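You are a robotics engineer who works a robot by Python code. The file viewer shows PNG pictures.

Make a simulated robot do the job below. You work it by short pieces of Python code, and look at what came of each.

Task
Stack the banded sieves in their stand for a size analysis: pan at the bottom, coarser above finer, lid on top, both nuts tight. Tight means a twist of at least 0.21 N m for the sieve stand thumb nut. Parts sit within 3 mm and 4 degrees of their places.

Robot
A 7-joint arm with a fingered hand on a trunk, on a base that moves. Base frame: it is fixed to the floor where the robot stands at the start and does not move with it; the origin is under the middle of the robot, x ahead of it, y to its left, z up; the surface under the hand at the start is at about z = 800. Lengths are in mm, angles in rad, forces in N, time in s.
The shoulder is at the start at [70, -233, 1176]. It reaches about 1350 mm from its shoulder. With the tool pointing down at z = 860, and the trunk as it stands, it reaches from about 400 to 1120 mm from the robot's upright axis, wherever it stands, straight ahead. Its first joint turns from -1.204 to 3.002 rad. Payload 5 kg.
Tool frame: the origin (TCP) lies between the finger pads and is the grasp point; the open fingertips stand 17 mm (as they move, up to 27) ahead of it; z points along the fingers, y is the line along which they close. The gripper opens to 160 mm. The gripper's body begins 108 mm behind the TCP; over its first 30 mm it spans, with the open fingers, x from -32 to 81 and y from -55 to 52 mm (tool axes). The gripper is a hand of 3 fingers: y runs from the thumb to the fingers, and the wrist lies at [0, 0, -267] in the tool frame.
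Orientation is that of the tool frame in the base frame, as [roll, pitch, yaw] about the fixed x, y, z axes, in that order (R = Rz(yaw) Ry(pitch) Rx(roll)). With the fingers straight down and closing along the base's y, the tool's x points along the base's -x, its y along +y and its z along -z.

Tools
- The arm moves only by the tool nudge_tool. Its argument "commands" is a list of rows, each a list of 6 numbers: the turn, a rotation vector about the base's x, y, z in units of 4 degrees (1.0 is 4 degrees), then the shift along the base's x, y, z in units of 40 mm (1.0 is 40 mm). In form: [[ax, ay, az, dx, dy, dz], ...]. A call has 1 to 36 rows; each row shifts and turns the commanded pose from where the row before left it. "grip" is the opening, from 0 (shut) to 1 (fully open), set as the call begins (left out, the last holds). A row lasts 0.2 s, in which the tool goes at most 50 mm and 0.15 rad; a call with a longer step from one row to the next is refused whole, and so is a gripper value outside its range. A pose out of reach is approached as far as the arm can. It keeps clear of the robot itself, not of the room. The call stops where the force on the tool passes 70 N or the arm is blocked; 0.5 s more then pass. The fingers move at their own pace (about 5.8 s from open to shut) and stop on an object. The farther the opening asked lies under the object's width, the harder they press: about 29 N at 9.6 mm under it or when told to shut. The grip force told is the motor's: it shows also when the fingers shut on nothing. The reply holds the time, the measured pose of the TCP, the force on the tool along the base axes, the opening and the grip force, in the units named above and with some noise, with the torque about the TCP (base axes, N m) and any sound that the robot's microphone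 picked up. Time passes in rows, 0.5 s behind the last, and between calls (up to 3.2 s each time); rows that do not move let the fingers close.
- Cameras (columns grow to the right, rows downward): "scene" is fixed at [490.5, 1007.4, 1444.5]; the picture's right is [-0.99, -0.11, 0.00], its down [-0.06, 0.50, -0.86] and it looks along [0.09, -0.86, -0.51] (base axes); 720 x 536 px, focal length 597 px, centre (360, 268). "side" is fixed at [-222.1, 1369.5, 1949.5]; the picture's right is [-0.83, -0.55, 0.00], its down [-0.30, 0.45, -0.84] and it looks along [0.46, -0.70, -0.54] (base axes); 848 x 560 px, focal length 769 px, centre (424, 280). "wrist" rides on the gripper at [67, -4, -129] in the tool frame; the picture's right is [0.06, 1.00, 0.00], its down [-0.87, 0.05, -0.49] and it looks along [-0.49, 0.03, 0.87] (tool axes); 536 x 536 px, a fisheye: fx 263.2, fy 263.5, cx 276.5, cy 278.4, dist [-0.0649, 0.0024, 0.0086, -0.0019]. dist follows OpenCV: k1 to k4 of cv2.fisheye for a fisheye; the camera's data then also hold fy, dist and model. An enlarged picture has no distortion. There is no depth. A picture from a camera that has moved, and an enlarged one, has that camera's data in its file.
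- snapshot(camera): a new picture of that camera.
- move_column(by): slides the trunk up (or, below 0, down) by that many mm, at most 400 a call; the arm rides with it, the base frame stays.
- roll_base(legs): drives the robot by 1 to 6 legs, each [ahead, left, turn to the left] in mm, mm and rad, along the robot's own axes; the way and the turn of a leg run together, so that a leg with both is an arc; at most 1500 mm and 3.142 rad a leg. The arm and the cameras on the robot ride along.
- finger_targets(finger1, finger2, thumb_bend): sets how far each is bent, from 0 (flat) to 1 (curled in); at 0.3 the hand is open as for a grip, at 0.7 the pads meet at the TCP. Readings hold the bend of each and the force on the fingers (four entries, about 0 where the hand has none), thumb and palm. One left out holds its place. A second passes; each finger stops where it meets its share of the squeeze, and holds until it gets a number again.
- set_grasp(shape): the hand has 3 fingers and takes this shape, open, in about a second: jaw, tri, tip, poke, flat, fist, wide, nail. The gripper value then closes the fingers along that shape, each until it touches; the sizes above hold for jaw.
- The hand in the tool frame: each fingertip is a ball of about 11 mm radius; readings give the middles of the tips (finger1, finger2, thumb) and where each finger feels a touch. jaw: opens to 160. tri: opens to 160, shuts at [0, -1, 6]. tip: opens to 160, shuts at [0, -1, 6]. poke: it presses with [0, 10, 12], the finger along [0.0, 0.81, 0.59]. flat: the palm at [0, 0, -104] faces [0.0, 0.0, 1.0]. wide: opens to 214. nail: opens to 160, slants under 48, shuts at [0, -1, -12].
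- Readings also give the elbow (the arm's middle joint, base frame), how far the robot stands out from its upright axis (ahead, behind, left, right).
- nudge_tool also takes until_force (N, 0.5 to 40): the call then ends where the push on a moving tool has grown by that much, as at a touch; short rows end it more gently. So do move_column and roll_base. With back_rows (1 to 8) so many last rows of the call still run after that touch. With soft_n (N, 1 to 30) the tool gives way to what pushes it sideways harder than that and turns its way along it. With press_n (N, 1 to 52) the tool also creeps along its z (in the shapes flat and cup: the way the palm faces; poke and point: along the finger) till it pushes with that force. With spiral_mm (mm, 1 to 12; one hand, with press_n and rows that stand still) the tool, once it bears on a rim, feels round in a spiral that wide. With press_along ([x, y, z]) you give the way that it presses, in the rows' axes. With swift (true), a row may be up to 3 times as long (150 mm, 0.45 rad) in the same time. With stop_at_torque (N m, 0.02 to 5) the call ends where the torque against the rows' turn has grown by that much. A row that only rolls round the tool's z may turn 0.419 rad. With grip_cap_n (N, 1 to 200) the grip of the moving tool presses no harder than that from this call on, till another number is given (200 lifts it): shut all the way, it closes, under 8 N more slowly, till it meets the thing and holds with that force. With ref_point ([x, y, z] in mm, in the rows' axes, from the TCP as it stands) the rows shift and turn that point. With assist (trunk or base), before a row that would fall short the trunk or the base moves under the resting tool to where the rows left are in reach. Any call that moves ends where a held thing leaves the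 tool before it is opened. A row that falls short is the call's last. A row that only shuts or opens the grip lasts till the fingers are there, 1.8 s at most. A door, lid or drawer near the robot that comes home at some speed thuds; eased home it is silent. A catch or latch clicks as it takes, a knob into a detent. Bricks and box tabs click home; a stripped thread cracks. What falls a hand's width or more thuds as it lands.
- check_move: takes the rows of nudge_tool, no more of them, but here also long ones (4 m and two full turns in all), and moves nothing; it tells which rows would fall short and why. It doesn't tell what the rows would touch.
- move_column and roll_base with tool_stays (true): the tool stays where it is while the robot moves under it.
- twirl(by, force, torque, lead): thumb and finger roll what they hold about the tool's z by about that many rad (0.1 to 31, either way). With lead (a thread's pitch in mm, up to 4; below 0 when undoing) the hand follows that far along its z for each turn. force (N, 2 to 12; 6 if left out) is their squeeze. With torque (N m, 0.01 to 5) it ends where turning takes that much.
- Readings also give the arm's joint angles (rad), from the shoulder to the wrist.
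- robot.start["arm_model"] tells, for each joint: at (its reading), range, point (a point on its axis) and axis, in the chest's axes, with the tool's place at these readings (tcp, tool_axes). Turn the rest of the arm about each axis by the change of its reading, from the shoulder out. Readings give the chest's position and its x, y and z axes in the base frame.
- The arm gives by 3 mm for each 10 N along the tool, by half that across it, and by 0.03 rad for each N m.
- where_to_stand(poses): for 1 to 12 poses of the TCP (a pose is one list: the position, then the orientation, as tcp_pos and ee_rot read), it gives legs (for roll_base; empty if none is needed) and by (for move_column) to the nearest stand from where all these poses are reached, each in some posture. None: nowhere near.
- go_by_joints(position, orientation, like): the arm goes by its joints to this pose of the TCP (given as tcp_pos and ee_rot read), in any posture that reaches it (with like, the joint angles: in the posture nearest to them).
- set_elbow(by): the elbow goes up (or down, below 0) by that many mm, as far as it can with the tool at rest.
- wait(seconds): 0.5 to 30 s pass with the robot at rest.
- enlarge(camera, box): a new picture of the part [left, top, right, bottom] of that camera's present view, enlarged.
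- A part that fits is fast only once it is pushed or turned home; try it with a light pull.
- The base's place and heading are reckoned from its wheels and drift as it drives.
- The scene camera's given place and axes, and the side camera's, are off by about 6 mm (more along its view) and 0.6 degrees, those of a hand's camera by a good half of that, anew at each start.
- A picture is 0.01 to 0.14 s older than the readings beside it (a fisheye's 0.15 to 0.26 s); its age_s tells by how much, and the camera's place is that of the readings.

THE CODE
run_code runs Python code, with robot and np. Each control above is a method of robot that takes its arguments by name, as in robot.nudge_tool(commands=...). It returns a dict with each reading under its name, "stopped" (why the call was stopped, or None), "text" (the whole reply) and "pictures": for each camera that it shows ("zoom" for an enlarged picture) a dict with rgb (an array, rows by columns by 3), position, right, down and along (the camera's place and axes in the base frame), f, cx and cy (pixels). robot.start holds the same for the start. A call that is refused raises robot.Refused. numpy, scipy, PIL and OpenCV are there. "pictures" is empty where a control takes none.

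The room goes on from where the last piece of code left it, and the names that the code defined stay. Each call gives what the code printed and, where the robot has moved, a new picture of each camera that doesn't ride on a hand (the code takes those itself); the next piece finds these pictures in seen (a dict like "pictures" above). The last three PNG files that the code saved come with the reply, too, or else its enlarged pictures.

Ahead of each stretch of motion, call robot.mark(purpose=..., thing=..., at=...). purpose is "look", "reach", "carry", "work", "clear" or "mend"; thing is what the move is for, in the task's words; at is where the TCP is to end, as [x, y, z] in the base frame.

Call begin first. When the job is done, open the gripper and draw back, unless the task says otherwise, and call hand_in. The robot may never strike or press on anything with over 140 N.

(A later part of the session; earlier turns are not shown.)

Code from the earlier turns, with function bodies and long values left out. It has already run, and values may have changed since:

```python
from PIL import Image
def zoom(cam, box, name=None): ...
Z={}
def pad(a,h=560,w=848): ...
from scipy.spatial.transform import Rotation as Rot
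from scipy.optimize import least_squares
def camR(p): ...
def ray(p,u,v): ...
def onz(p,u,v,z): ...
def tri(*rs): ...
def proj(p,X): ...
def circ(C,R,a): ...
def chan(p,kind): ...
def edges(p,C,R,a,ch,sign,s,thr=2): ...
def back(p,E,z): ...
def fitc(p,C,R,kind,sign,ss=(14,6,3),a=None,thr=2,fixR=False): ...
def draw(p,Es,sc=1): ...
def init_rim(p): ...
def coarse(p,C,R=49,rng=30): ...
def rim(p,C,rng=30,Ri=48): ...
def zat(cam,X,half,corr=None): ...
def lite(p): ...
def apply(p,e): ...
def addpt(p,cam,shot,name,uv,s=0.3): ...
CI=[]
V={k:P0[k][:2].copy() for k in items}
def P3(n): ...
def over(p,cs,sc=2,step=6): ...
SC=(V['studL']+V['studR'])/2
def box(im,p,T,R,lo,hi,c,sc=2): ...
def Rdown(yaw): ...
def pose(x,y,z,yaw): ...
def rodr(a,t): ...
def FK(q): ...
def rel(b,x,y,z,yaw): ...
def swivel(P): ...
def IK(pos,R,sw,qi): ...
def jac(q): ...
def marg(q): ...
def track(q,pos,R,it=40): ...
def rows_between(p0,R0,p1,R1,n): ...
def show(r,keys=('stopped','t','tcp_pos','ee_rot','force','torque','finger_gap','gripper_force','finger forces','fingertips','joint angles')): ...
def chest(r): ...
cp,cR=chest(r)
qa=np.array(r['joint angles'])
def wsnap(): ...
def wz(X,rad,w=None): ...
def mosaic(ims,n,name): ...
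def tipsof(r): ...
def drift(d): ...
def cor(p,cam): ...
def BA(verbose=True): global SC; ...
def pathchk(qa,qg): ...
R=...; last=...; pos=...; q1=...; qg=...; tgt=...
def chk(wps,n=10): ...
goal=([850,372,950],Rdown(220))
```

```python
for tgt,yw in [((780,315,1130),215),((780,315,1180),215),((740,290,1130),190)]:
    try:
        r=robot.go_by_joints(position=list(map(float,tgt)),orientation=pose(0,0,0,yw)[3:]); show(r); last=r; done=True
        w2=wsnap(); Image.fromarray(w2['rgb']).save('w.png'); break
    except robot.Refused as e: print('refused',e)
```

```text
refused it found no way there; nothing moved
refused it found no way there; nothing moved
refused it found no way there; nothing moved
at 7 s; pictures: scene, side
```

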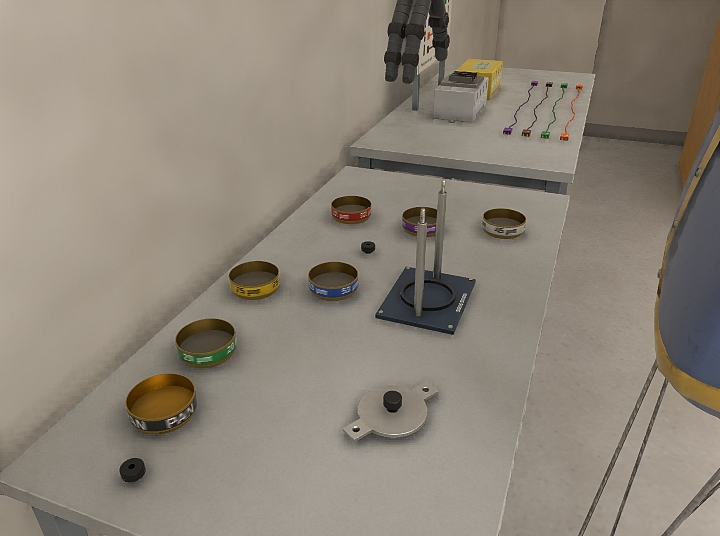

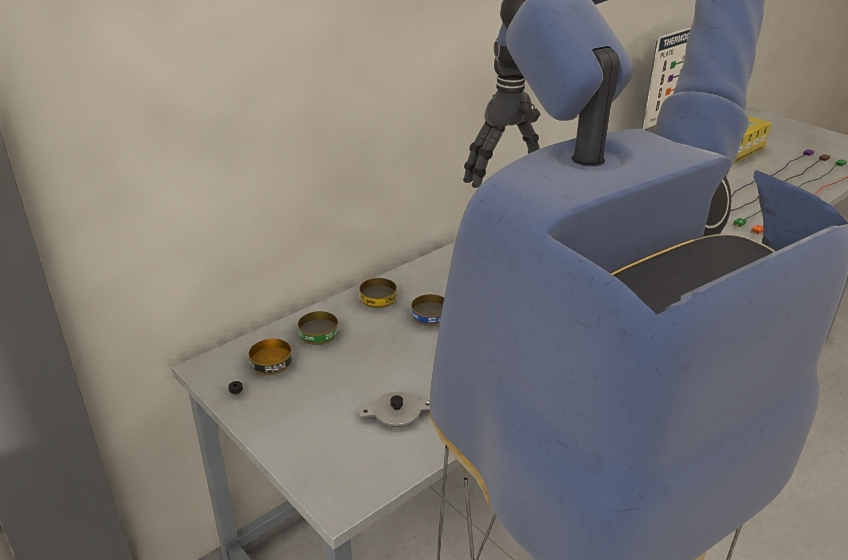

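```python
mids=[]
for q in [(1.0,1.3,-1.0,2.0,-1.2,0.1,1.0),(1.3,1.2,-1.3,1.8,-1.2,0.1,1.0),(0.8,1.4,-0.8,1.9,-1.0,0.1,1.0),(1.5,1.0,-1.5,1.8,-1.2,0.1,1.0),(1.6,0.8,-1.55,1.8,-1.2,0.1,1.0),(1.7,0.6,-1.65,1.7,-1.25,0.2,1.0),(1.8,0.4,-1.75,1.7,-1.3,0.25,0.9),(0.6,1.57,-0.6,2.05,-1.0,0.1,1.0)]:
    q=np.array(q);t,R,P,A=FK(q); mids.append(q); print(q,cp+cR@t,(cR@R)[:,2],np.degrees(Rot.from_matrix(cR@R).as_euler('xyz')),cp+cR@P[3],np.round(pathchk(qa,q)))
```

```text
[ 1.   1.3 -1.   2.  -1.2  0.1  1. ] [ 546.51 -120.4  1031.29] [ 0.35  0.32 -0.88] [151.53   2.95 137.9 ] [  -1.33 -307.1  1322.68] [229.   0. 129. 252.]
[ 1.3  1.2 -1.3  1.8 -1.2  0.1  1. ] [ 621.33 -175.88 1036.4 ] [ 0.35  0.26 -0.9 ] [154.35   3.52 134.06] [  70.4  -311.52 1349.4 ] [271.   1. 189. 160.]
[ 0.8  1.4 -0.8  1.9 -1.   0.1  1. ] [ 567.65 -233.67 1063.09] [ 0.56  0.23 -0.8 ] [143.64   8.61 124.04] [ -60.52 -301.02 1337.03] [192.   0. 213. 195.]
[ 1.5  1.  -1.5  1.8 -1.2  0.1  1. ] [ 699.32  -66.05 1057.57] [ 0.29  0.28 -0.92] [157.01   5.64 146.41] [ 187.58 -295.64 1382.09] [270.  16. 170. 129.]
[ 1.6   0.8  -1.55  1.8  -1.2   0.1   1.  ] [ 765.21   57.21 1101.55] [ 0.28  0.29 -0.92] [158.18   9.24 158.05] [ 293.29 -256.24 1416.1 ] [242.  37. 161. 116.]
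[ 1.7   0.6  -1.65  1.7  -1.25  0.2   1.  ] [ 797.58  137.57 1114.9 ] [ 0.15  0.27 -0.95] [162.77   4.96 165.77] [ 385.24 -195.38 1462.58] [235.  57. 143. 113.]
[ 1.8   0.4  -1.75  1.7  -1.3   0.25  0.9 ] [ 788.36  231.51 1122.36] [ 0.05  0.15 -0.99] [ 171.35    3.17 -177.44] [ 458.32 -115.15 1517.34] [219.  65. 116. 131.]
[ 0.6   1.57 -0.6   2.05 -1.    0.1   1.  ] [ 487.99 -235.74 1100.3 ] [ 0.52  0.15 -0.84] [149.12  12.72 126.65] [-128.35 -287.83 1402.93] [131.   0. 193. 273.]
at 7 s; pictures: none, as the robot has not moved
```

```python
def midq(X,q2):
    ref=np.array([-0.44+(2.436-q2)*1.25,q2,0.454-(2.436-q2)*1.1,2.0,-1.2,0.2,1.0])
    f=lambda q:np.r_[(cp+cR@FK(q)[0]-X)/5,(q-ref)*[1,30,1,1,8,2,3]]
    return least_squares(f,ref).x
for X,q2 in [((700,130,1140),0.8),((650,50,1150),1.0),((620,0,1160),1.15),((580,-40,1170),1.3),((550,-70,1190),1.45)]:
    q=midq(np.array(X),q2); t,R,P,A=FK(q); c=pathchk(qa,q); e=Rot.from_matrix(cR@R).as_euler('xyz'); print(X,q,(cR@R)[:,2],cp+cR@P[3],np.round(c))
    if c[2]<80: continue
    try:
        r=robot.go_by_joints(position=list(map(float,X)),orientation=e.tolist(),like=q.tolist()); show(r); last=r; break
    except robot.Refused as e: print('refused',e)
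```

```text
(700, 130, 1140) [ 1.69  0.8  -1.58  1.96 -1.21  0.2   1.  ] [ 0.19  0.35 -0.92] [ 290.39 -255.51 1451.91] [207.  36. 105. 206.]
t: 17.6
tcp_pos: [700.4, 129.6, 1139.4]
ee_rot: [2.755, 0.138, 2.958]
force: [0.0, -0.5, -0.5]
torque: [-0.01, 0.04, -0.01]
finger_gap: 159.9
gripper_force: 0.1
shape: jaw
bend: [0.3, 0.3, 0.3]
finger forces: [0.0, 0.0, 0.0, 0.0, 0.0, 0.1]
fingertips: [[15.2, 89.7, 5.9], [-15.3, 90.0, 6.0], [-0.1, -92.3, 5.1]]
joint angles: [1.686, 0.801, -1.569, 1.981, -1.215, 0.194, 1.019]
elbow: [291.6, -254.4, 1449.4]
trunk travel left (down, up): [-796.0, 144.0]
robot x, y, heading: [65.1, 491.8, -0.382]
stands out: [764.0, 280.0, 280.0, 696.0]
chest position: [68.5, 483.7, 1403.4]
chest axes: [[0.9293, -0.3693, -0.0045], [0.3693, 0.9293, 0.0042], [0.0026, -0.0055, 1.0]]
at 18 s; pictures: scene, side
```

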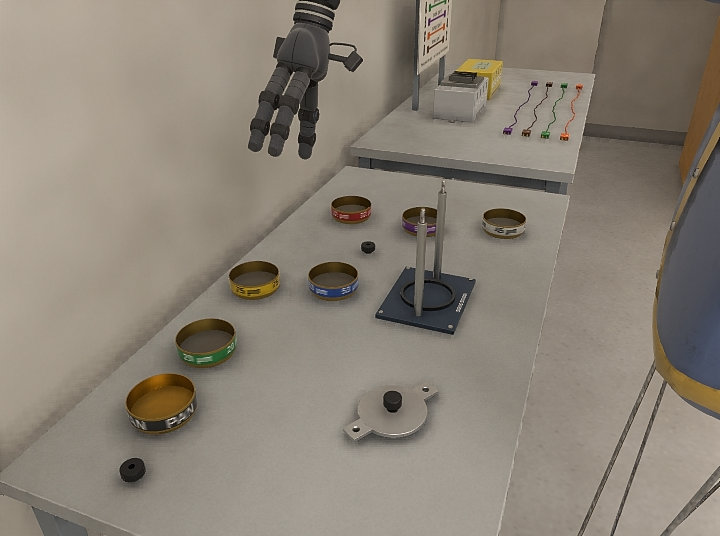

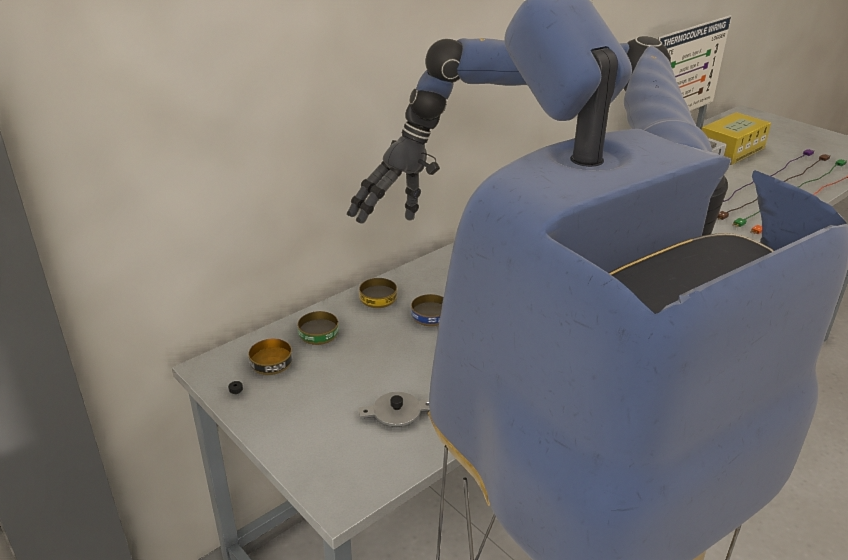

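```python
from scipy.spatial.transform import Slerp
def cur(): return np.array(last['tcp_pos'],float),Rot.from_euler('xyz',last['ee_rot'])
def path_rows(wps,R1=None,vmax=42,blend=40,start=None,rs=(0,1),nmin=2,wmax=0.13):
    p0,R0=start or cur(); R1=R0 if R1 is None else R1
    W=[p0]+[np.array(w,float) for w in wps]; Q=[W[0]]
    for i in range(1,len(W)-1):
        a,b,c=W[i-1],W[i],W[i+1]; bl=blend[i-1] if hasattr(blend,'__len__') else blend
        la,lc=np.linalg.norm(a-b),np.linalg.norm(c-b)
        A=b+(a-b)/la*min(bl,la*.5);C=b+(c-b)/lc*min(bl,lc*.5)
        Q+=[(1-t)**2*A+2*t*(1-t)*b+t*t*C for t in np.linspace(0,1,12)]
    Q=np.array(Q+[W[-1]]); s=np.r_[0,np.cumsum(np.linalg.norm(np.diff(Q,axis=0),axis=1))]; L=s[-1]
    rv=(R1*R0.inv()).as_rotvec(); n=nmin
    while True:
        i=np.arange(n)+.5; v=np.minimum(1,np.minimum(i,n-i)/2.5); u=np.r_[0,np.cumsum(v)]/v.sum()
        ur=np.clip((u-rs[0])/(rs[1]-rs[0]),0,1)
        if np.diff(u).max()*L<=vmax and np.diff(ur).max()*np.linalg.norm(rv)<=wmax: break
        n+=1
    X=np.array([np.interp(u*L,s,Q[:,j]) for j in range(3)]).T
    return np.c_[np.degrees(np.diff(ur)[:,None]*rv)/4,np.diff(X,axis=0)/40].tolist()
def brief(r):
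    known=('t:','tcp_pos','ee_rot','force:','torque:','finger_gap','gripper_force','shape','bend','finger forces','fingertips:','joint angles','elbow','trunk travel','robot x','stands out','chest ')
    ex=[l for l in r['text'].split('\n') if not l.startswith(known)]
    R=Rot.from_euler('xyz',r['ee_rot']).as_matrix()
    print(f"t{r['t']} p{r['tcp_pos']} yaw{np.degrees(r['ee_rot'][2])%360:.1f} tilt{np.degrees(R[:2,2])} F{r['force']} T{r['torque']} gap{r['finger_gap']} gf{r['gripper_force']} ff{r['finger forces']}\n   tips{r['fingertips']} q{r['joint angles']} stop={r['stopped']}",*ex,sep='\n   ')
def nud(rows,quiet=False,**kw):
    global last
    for i in range(0,len(rows),36):
        last=robot.nudge_tool(commands=rows[i:i+36],**kw)
        if last['stopped']: break
    if not quiet: brief(last)
    return last
def go(wps,yaw=None,vmax=42,blend=40,rs=(0,1),still=0,nmin=2,**kw):
    return nud(path_rows(wps,None if yaw is None else (yaw if isinstance(yaw,Rot) else Rdown(yaw)),vmax,blend,rs=rs,nmin=nmin)+[[0]*6]*still,**kw)
def addrims(shot,ks,w=None):
    w=w or wsnap(); V['s_'+shot]=np.zeros(6); ims=[w['rgb']]
    for k in ks:
        p=wz(P3(k),60,w); Z[shot,k]=p; Ci,Ri,Ei,Co,Ro,Eo=rim(cor(p,'wrist'),P3(k),8); print(k,Ci-P3(k),round(Ri,2),len(Ei))
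        if len(Ei)>50: CI.append((lite(p),'wrist',shot,k,'Ri',Ei[::3]))
        ims.append(draw(p,[Ei]))
    return ims
mosaic(addrims('w2',['pan','green','yellow','blue']),3,'a.png')
print(chk([([*V['pan'],920],Rdown(220)),([*V['pan'],822],Rdown(220)),([*V['pan'],920],Rdown(220)),([*SC,1080],Rdown(220)),([*SC,832],Rdown(220))],7))
print(chk([([*SC,1080],Rdown(220)),([*V['red'],900],Rdown(220)),([*V['red'],822],Rdown(220)),([*SC,1080],Rdown(220)),([*V['white'],900],Rdown(220)),([*V['white'],822],Rdown(220)),([*SC,1080],Rdown(220))],5))
```

```text
pan [1.28 3.15 0.  ] 48.61 11
green [1.19 3.05 0.  ] 48.47 120
yellow [1.23 2.94 0.  ] 48.48 97
blue [1.09 2.89 0.  ] 48.44 120
every row is in reach
every row is in reach
at 18 s; pictures: scene, side, a.png
```

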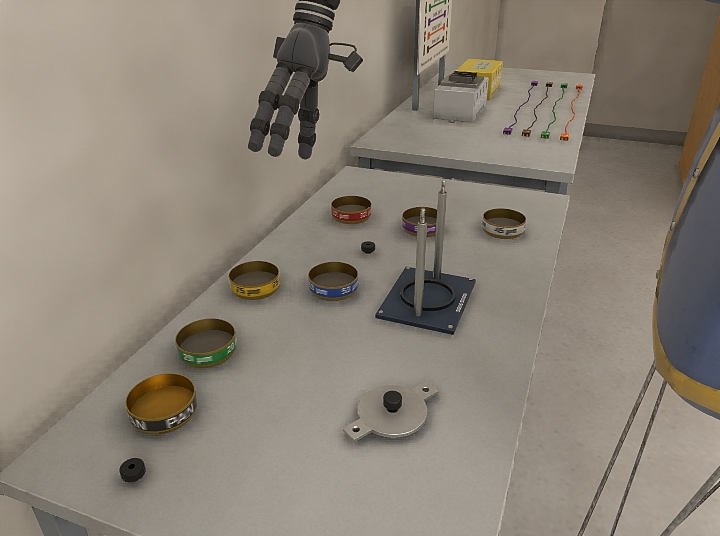

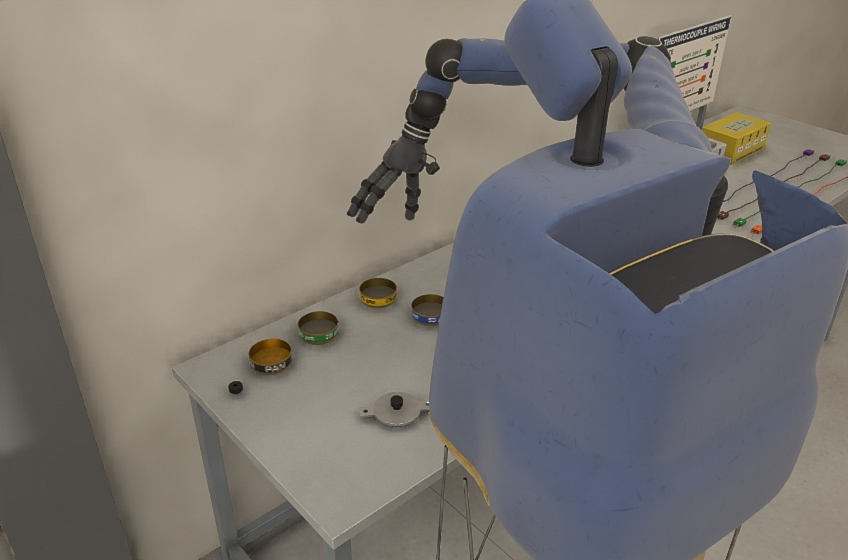

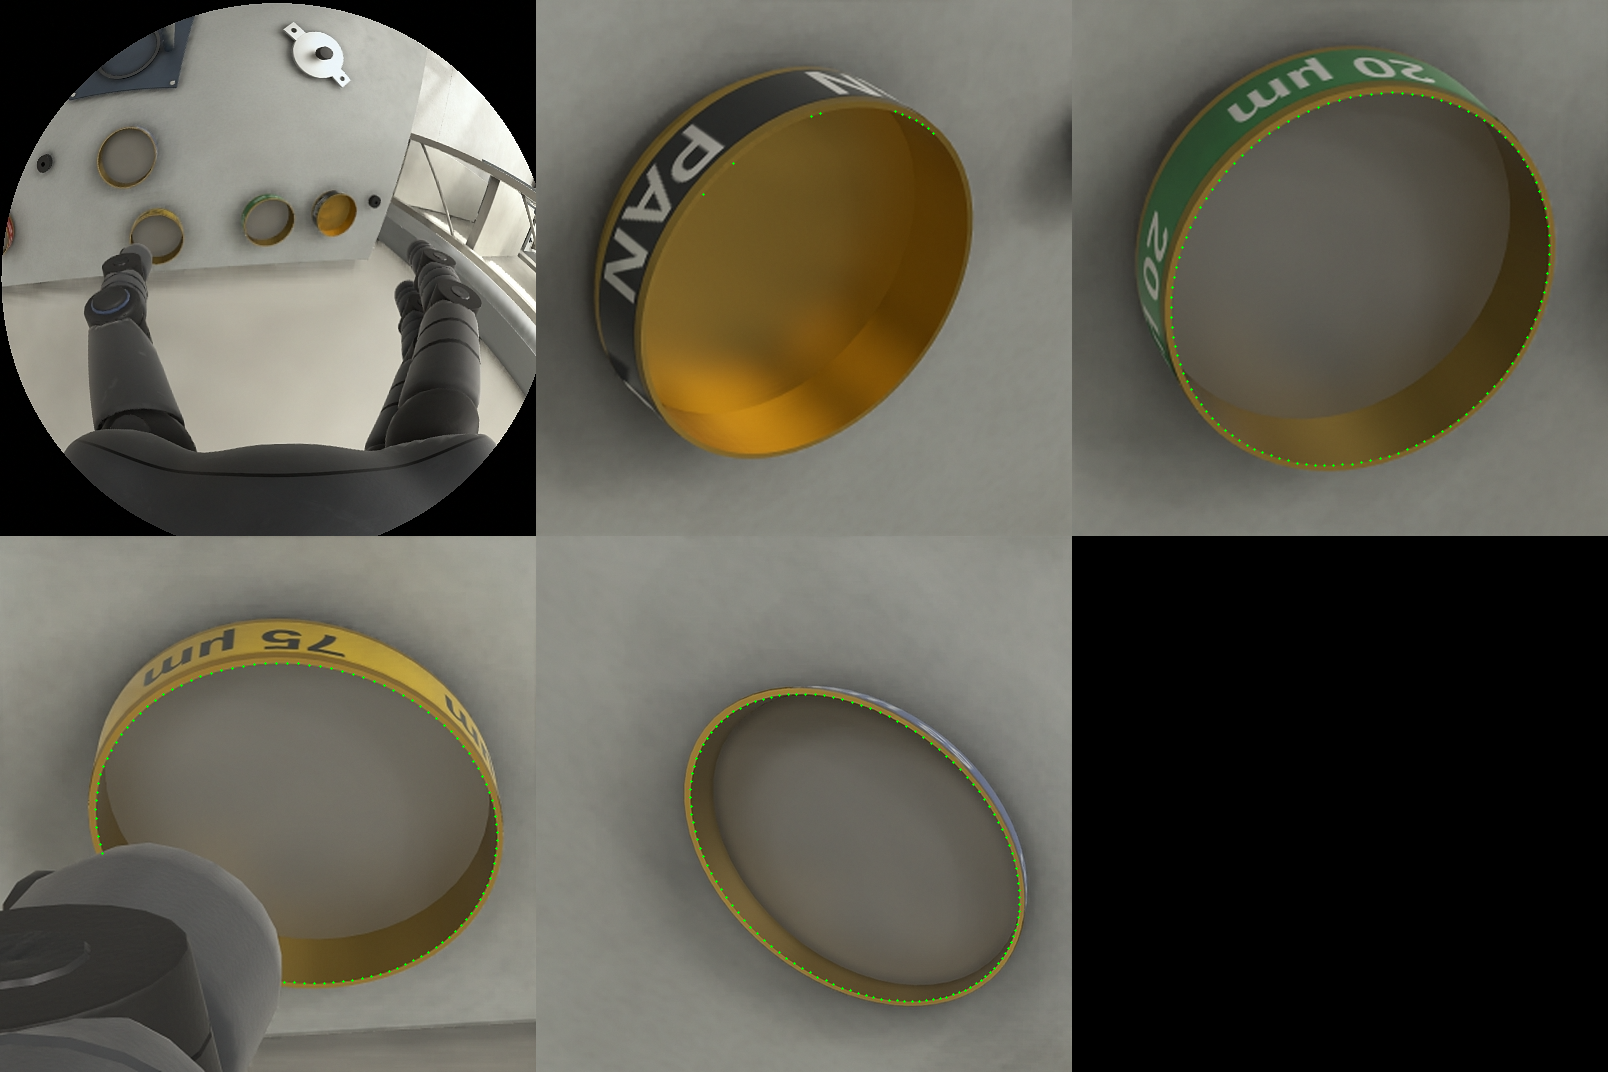

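```python
BA(['pan','zrim','c_wrist','drift','zs'])
robot.mark(purpose='reach',thing='pan',at=[*V['pan'].tolist(),829])
go([[*(V['pan']-[15,15]),950],[*V['pan'],880]],220,grip=0.79,rs=(0,.85))
def outer(p,C,R=50,span=1.35,ss=(16,6,3),fixR=False):
    az=np.arctan2(*(np.array(C)-p['position'])[1::-1])
    return fitc(p,C,R,'B',1,ss=ss,a=az+np.linspace(-span,span,90),fixR=fixR)
w=wsnap(); p=wz(P3('pan'),60,w); Z['w3','pan']=p; C,R,E,sd=outer(cor(p,'wrist'),P3('pan'),span=2.2); print(C,R,len(E),sd)
mosaic([w['rgb'],draw(p,[E])],2,'a.png')
```

```text
kn scene [0.01 1.22 0.46]
kn scene [-0.81  1.44  0.55]
cost 40.58092015245143
pan [861.62 376.99] +- [1.34 1.59]
zrim [833.33] +- [1.63]
zs [1023.79] +- [1.1]
c_wrist [ 0.02 -0.15 -0.06 -1.92  0.05 -0.88] +- [0.06 0.08 0.09 1.73 0.67 0.65]
drift [ 2.74 -2.12  0.39] +- [0.88 1.4  0.09]
SC [466.99  27.43]
t20.6 p[862.5, 377.7, 879.7] yaw220.4 tilt[-0.18  0.04] F[-0.2, -0.2, -0.6] T[0.04, 0.03, 0.02] gap124.3 gf0.1 ff[0.0, 0.0, 0.0, 0.1, 0.0, 0.0]
   tips[[15.1, 73.6, 5.9], [-14.4, 74.4, 6.4], [0.1, -75.3, 5.3]] q[1.585, -0.033, -1.972, 1.311, -1.187, 0.112, 0.283] stop=None
   joints allow a turn about the tool's z of: [2.793, -3.665]
[864.29 379.57 833.33] 49.26973843741611 90 0.13388268185115418
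at 21 s; pictures: scene, side, a.png
```

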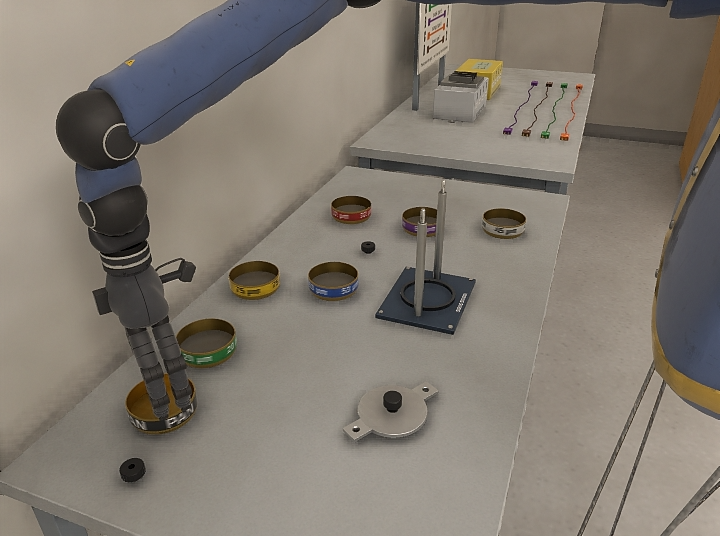

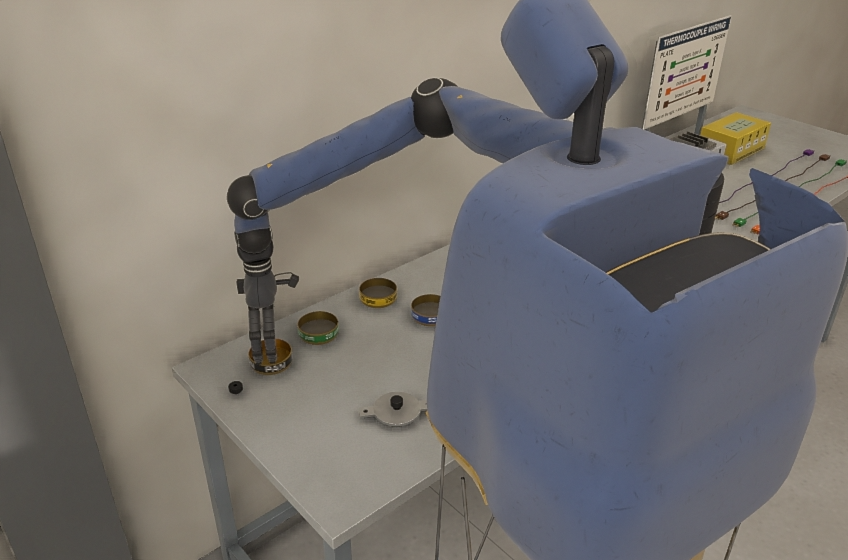

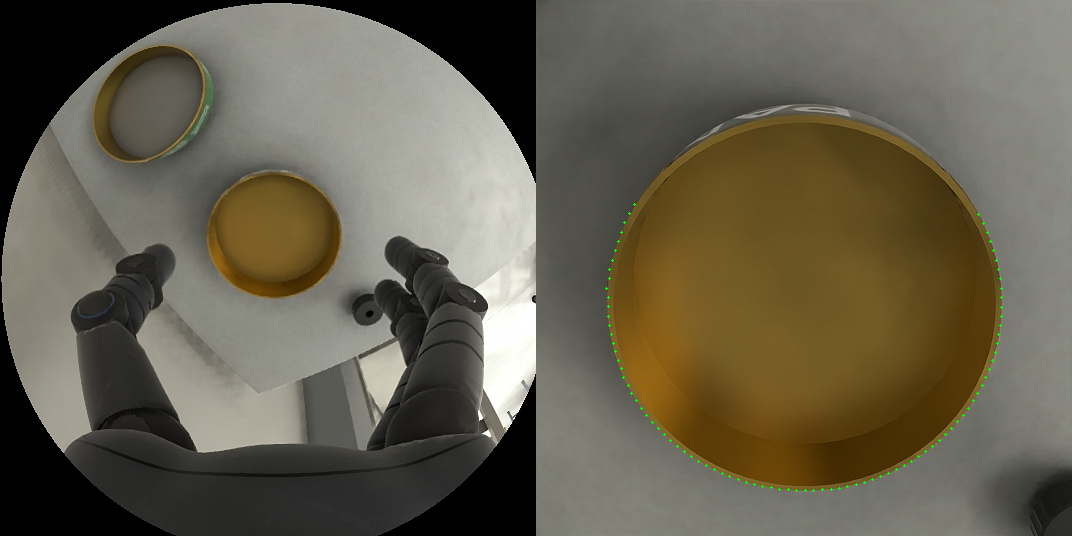

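```python
go([[865,380,826]],220,vmax=20)
nud([[0]*6]*2,grip=0.53,grip_cap_n=18)
def free_circle(p,Es,Rs,C,tilt=True):
    o=p['position'];Rc=camR(p)
    D=[np.c_[(E[:,0]-p['cx'])/p['f'],(E[:,1]-p['cy'])/p['f'],np.ones(len(E))]@Rc.T for E in Es]
    def f(x):
        n=np.array([x[3],x[4],1.]) if tilt else np.array([0,0,1.]); return np.concatenate([np.linalg.norm(o+d*(((x[:3]-o)@n)/(d@n))[:,None]-x[:3],axis=1)-R for d,R in zip(D,Rs)]+[x[3:]*0.01])
    s=least_squares(f,np.r_[C,0,0],loss='soft_l1',f_scale=0.2); return s.x[:3],np.degrees(s.x[3:]),f(s.x).std()
def intool(X): p,R=cur(); return R.inv().apply(np.array(X)-p)
w=wsnap(); p=wz([865,380,831],58,w); pc=cor(p,'wrist'); C,R,E,sd=outer(pc,[865,380,831],span=2.2); print(C,R,len(E),sd)
C,tl,sd=free_circle(pc,[E],[50.05],C); print(C,tl,sd,intool(C))
mosaic([w['rgb'],draw(p,[E])],2,'a.png')
mosaic([pad(zat('scene',P3('pan'),60,cor)['rgb']),zat('side',P3('pan'),60,cor)['rgb']],2,'b.png')
```

```text
t22.1 p[863.3, 379.5, 827.3] yaw219.7 tilt[ 0.26 -0.05] F[0.2, 0.1, -0.1] T[0.01, 0.0, -0.03] gap124.3 gf0.0 ff[0.0, 0.0, 0.1, 0.0, 0.0, 0.1]
   tips[[15.1, 73.6, 5.9], [-14.4, 74.4, 6.4], [0.1, -75.3, 5.3]] q[1.534, -0.052, -2.016, 1.264, -1.131, 0.087, 0.276] stop=None
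   joints allow a turn about the tool's z of: [2.793, -3.665]
t24.0 p[863.4, 379.6, 827.3] yaw219.7 tilt[0.28 0.11] F[-0.1, 0.4, 0.1] T[0.05, 0.02, 0.0] gap88.6 gf13.1 ff[8.0, 6.6, 0.0, 0.0, 14.1, 0.0]
   tips[[14.8, 52.7, 5.8], [-15.1, 50.8, 6.3], [-0.4, -60.8, 4.3]] q[1.534, -0.052, -2.016, 1.264, -1.131, 0.087, 0.274] stop=None
   mean force: [-0.14, 0.16, 0.23]
   touch: [[14.2, 45.0, 6.2], [-13.4, 44.0, 5.8], [0.4, -52.1, 4.4]]
   joints allow a turn about the tool's z of: [2.793, -3.665]
[863.78 377.28 831.  ] 51.356443963228585 80 0.14411134243893273
[862.55 376.28 834.3 ] [0.14 0.3 ] 0.1306248803211264 [ 2.74 -2.02 -7.01]
at 24 s; pictures: scene, side, a.png, b.png
```

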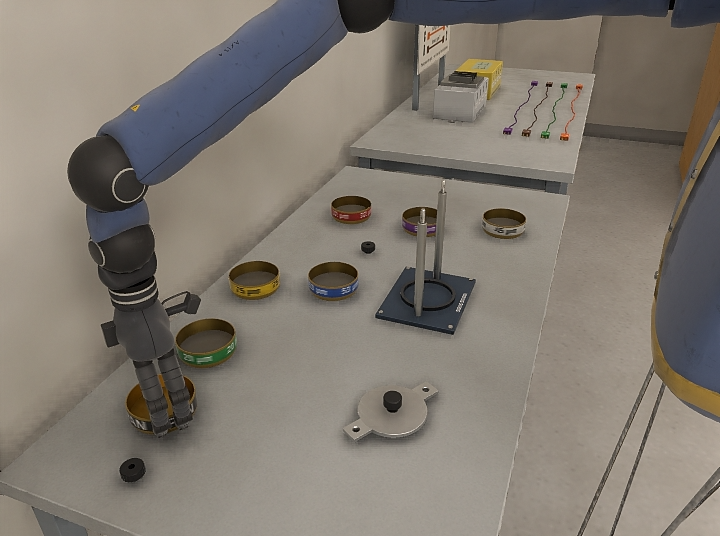

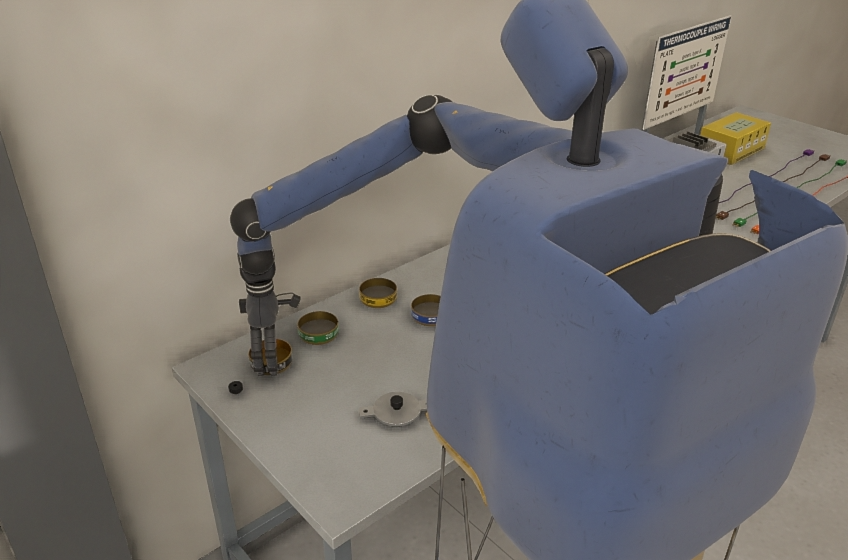

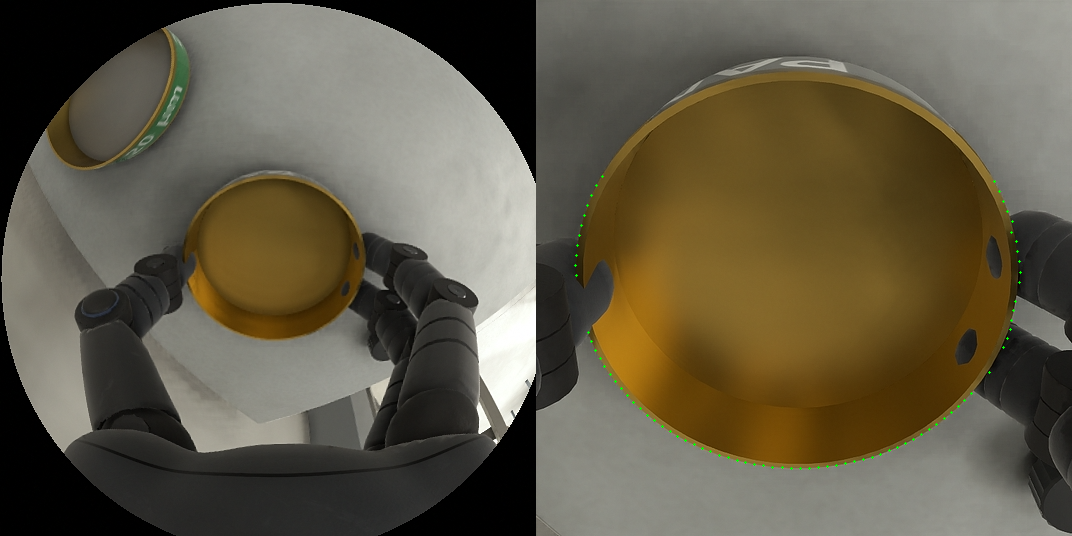

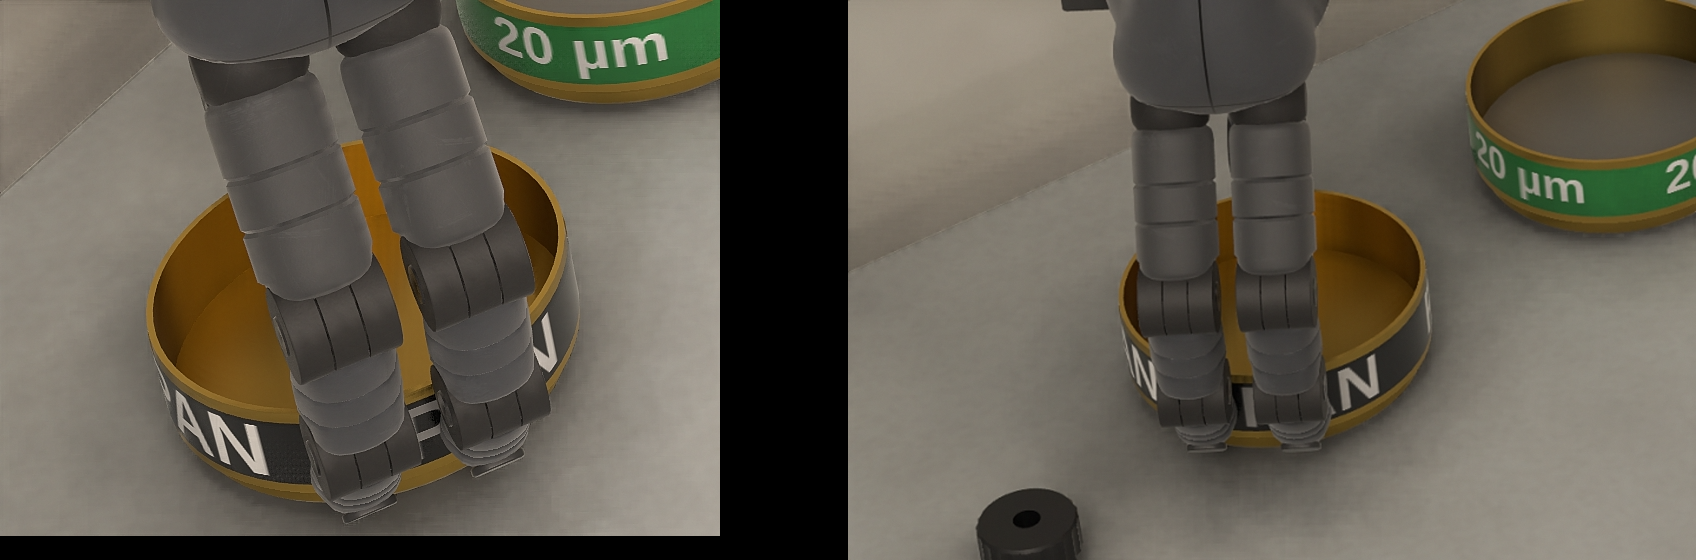

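```python
for cam in ('scene','side'):
    p=cor(zat(cam,P3('pan'),50,cor),cam); C_,R_,E,sd=outer(p,P3('pan'),ss=(20,8,3)); print(cam,C_-P3('pan'),R_,len(E))
OFF=np.array([2.7,-2.0,-7.0])
def tcp_for(c,yaw,off): return np.array(c,float)-Rdown(yaw).apply(off)
T=tcp_for([*SC,1067],220,OFF); p0=cur()[0]; u=(p0-T)[:2];u/=np.linalg.norm(u)
robot.mark(purpose='carry',thing='pan',at=[*T[:2].tolist(),837])
go([p0+[0,0,70],[*(T[:2]+u*130),1080],[*T[:2],1075],T],220,blend=[40,50,10])
def held(kind='sieve',off=None):
    p0,R0=cur(); C=p0+R0.apply(OFF if off is None else off); w=wsnap(); p=wz(C,58,w); pc=cor(p,'wrist')
    if kind=='pan':
        C,R,E,sd=outer(pc,C,span=2.2); C,tl,sd=free_circle(pc,[E],[50.05],C)
    else:
        C,R,E,sd=fitc(pc,coarse(pc,C,49,5),48.3,'brass',1,ss=(14,6,3),thr=1.5); C,tl,sd=free_circle(pc,[E],[48.3],C)
    print('held rim',C,'tilt',tl,'sd',round(sd,2),len(E),'tool',intool(C)); return C,w,draw(p,[E])
C,w,im=held('pan')
ims=[w['rgb'],im]
for k in ('studR','studL'):
    Z['w4',k]=p=wz(P3(k),22,w); ims.append(over(cor(p,'wrist'),[(P3(k),3),(P3(k)-[0,0,24],8)],1,15))
mosaic(ims,2,'a.png')
```

```text
scene [0.88 0.13 0.  ] 49.15903747228187 57
side [0.22 0.99 0.  ] 49.39727286611739 44
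t28.0 p[469.1, 31.5, 1059.2] yaw219.7 tilt[-0.18  0.04] F[0.2, 1.0, -1.0] T[-0.02, -0.02, -0.01] gap89.0 gf12.6 ff[7.8, 5.9, 0.1, 0.1, 13.8, 0.0]
   tips[[14.8, 52.7, 5.8], [-15.1, 50.8, 6.3], [-0.4, -60.8, 4.3]] q[1.988, 0.925, -2.061, 2.353, -1.295, 0.07, 0.304] stop=None
   touch: [[14.0, 44.7, 6.3], [-12.8, 42.7, 6.1], [0.8, -52.0, 5.2]]
   joints allow a turn about the tool's z of: [2.618, -3.316]
held rim [ 468.01   27.78 1066.35] tilt [0.16 0.25] sd 0.12 74 tool [ 3.23 -2.15 -7.15]
at 28 s; pictures: scene, side, a.png
```

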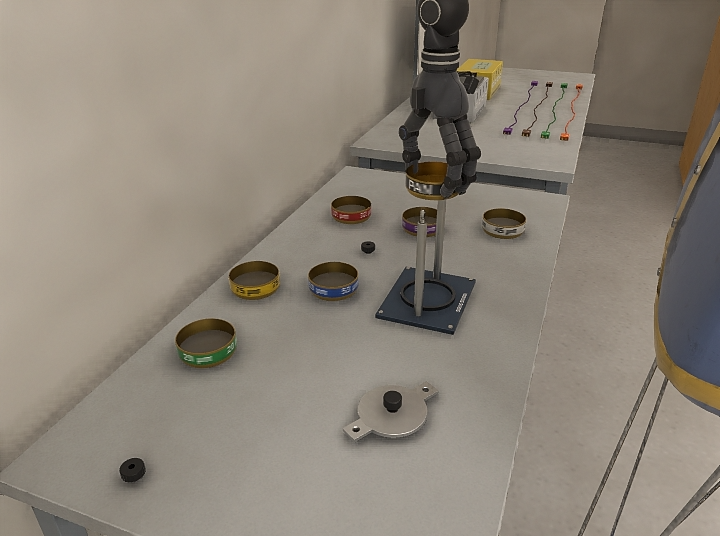

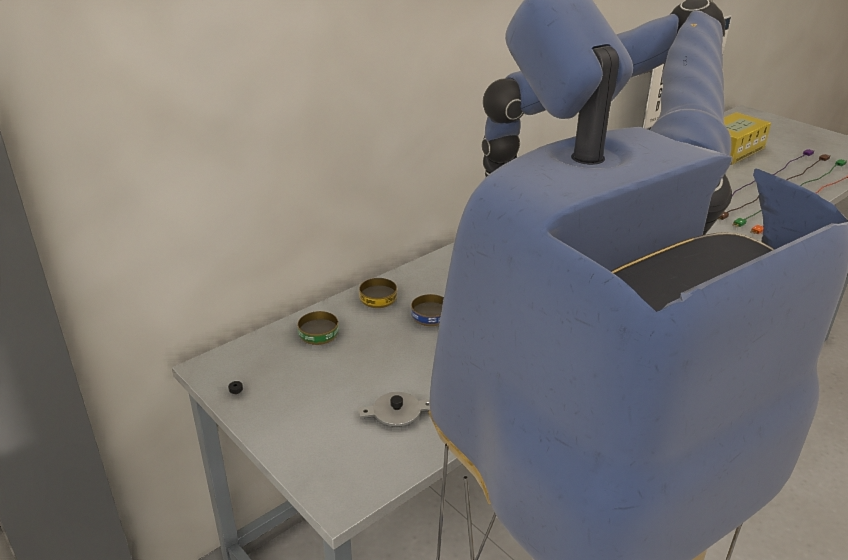

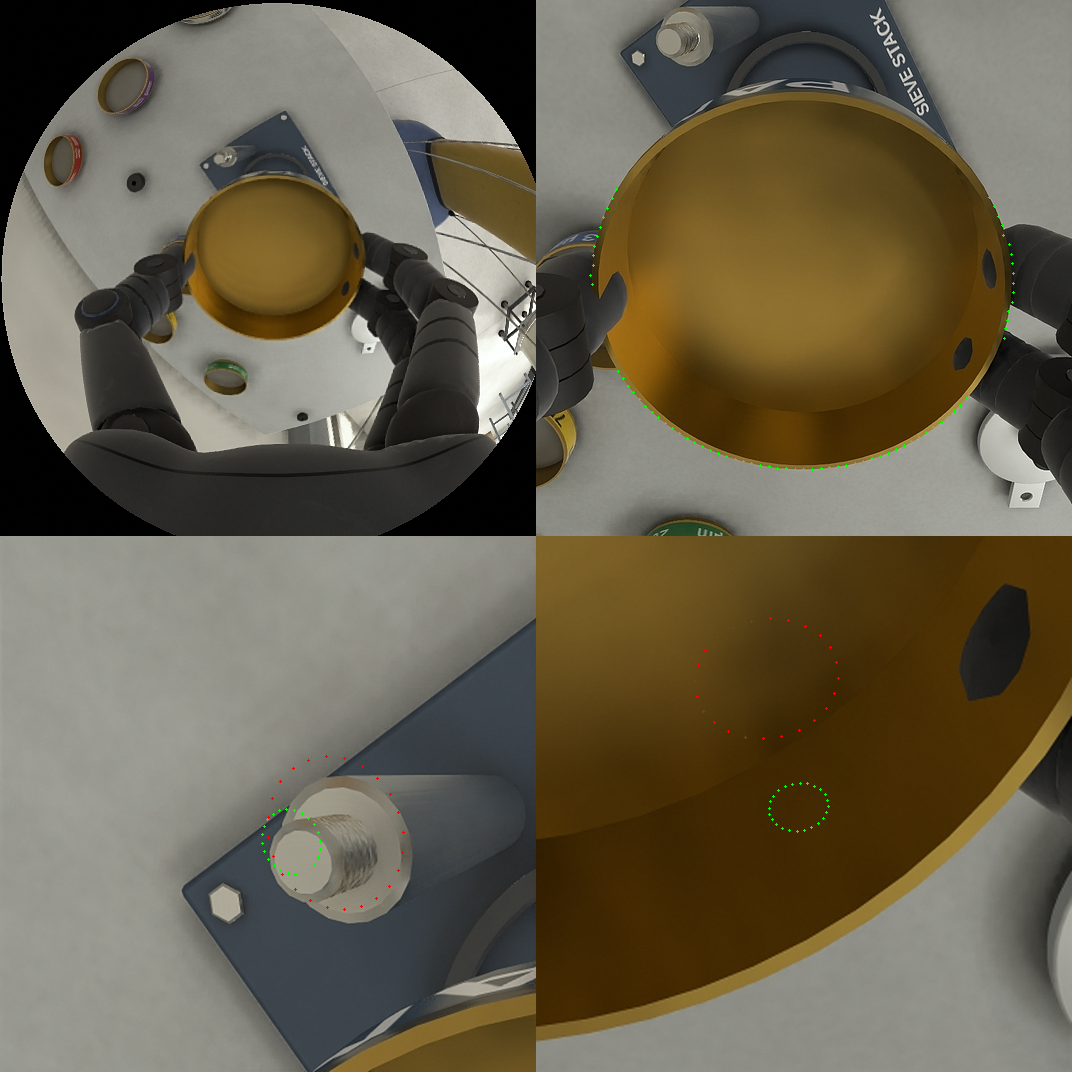

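```python
X=onz(cor(Z['w4','studR'],'wrist'),301,862-536,V['zs'][0]); dl=X-P3('studR'); print(dl)
OFF=intool(C)
T=tcp_for([*(SC+dl[:2]),860],220,OFF)
go([[*T[:2],1035],T],220,vmax=28)
C,w,im=held('pan')
p=wz([*SC,817],75,w); pc=cor(p,'wrist')
ims=[w['rgb'],im,over(pc,[([*(SC+dl[:2]),817],53)],1,4)]
for k in ('b1','b2','b3'):
    Z['w5',k]=p=wz(P3(k),22,w); ims.append(over(cor(p,'wrist'),[(P3(k),3.5)],1,15))
mosaic(ims,3,'a.png')
ps=cor(zat('scene',[*SC,835],48,cor),'scene'); Image.fromarray(over(ps,[([*SC,860],50)],2,4)).save('b.png')
```

```text
[0.81 1.82 0.  ]
t30.4 p[467.6, 31.0, 851.7] yaw220.2 tilt[ 0.11 -0.4 ] F[0.7, 0.2, -1.8] T[-0.02, 0.02, 0.03] gap89.0 gf12.2 ff[7.7, 6.0, 0.0, 0.0, 13.7, 0.1]
   tips[[14.8, 52.7, 5.8], [-15.1, 50.8, 6.3], [-0.4, -60.8, 4.3]] q[1.655, 0.862, -2.183, 2.196, -1.086, -0.274, 0.171] stop=None
   touch: [[14.1, 44.7, 5.9], [-12.6, 42.7, 5.3], [0.6, -52.6, 4.3]]
   joints allow a turn about the tool's z of: [2.793, -3.142]
held rim [465.7   27.35 857.64] tilt [-0.91 -0.63] sd 0.22 73 tool [ 3.82 -1.6  -5.91]
at 30 s; pictures: scene, side, a.png, b.png
```

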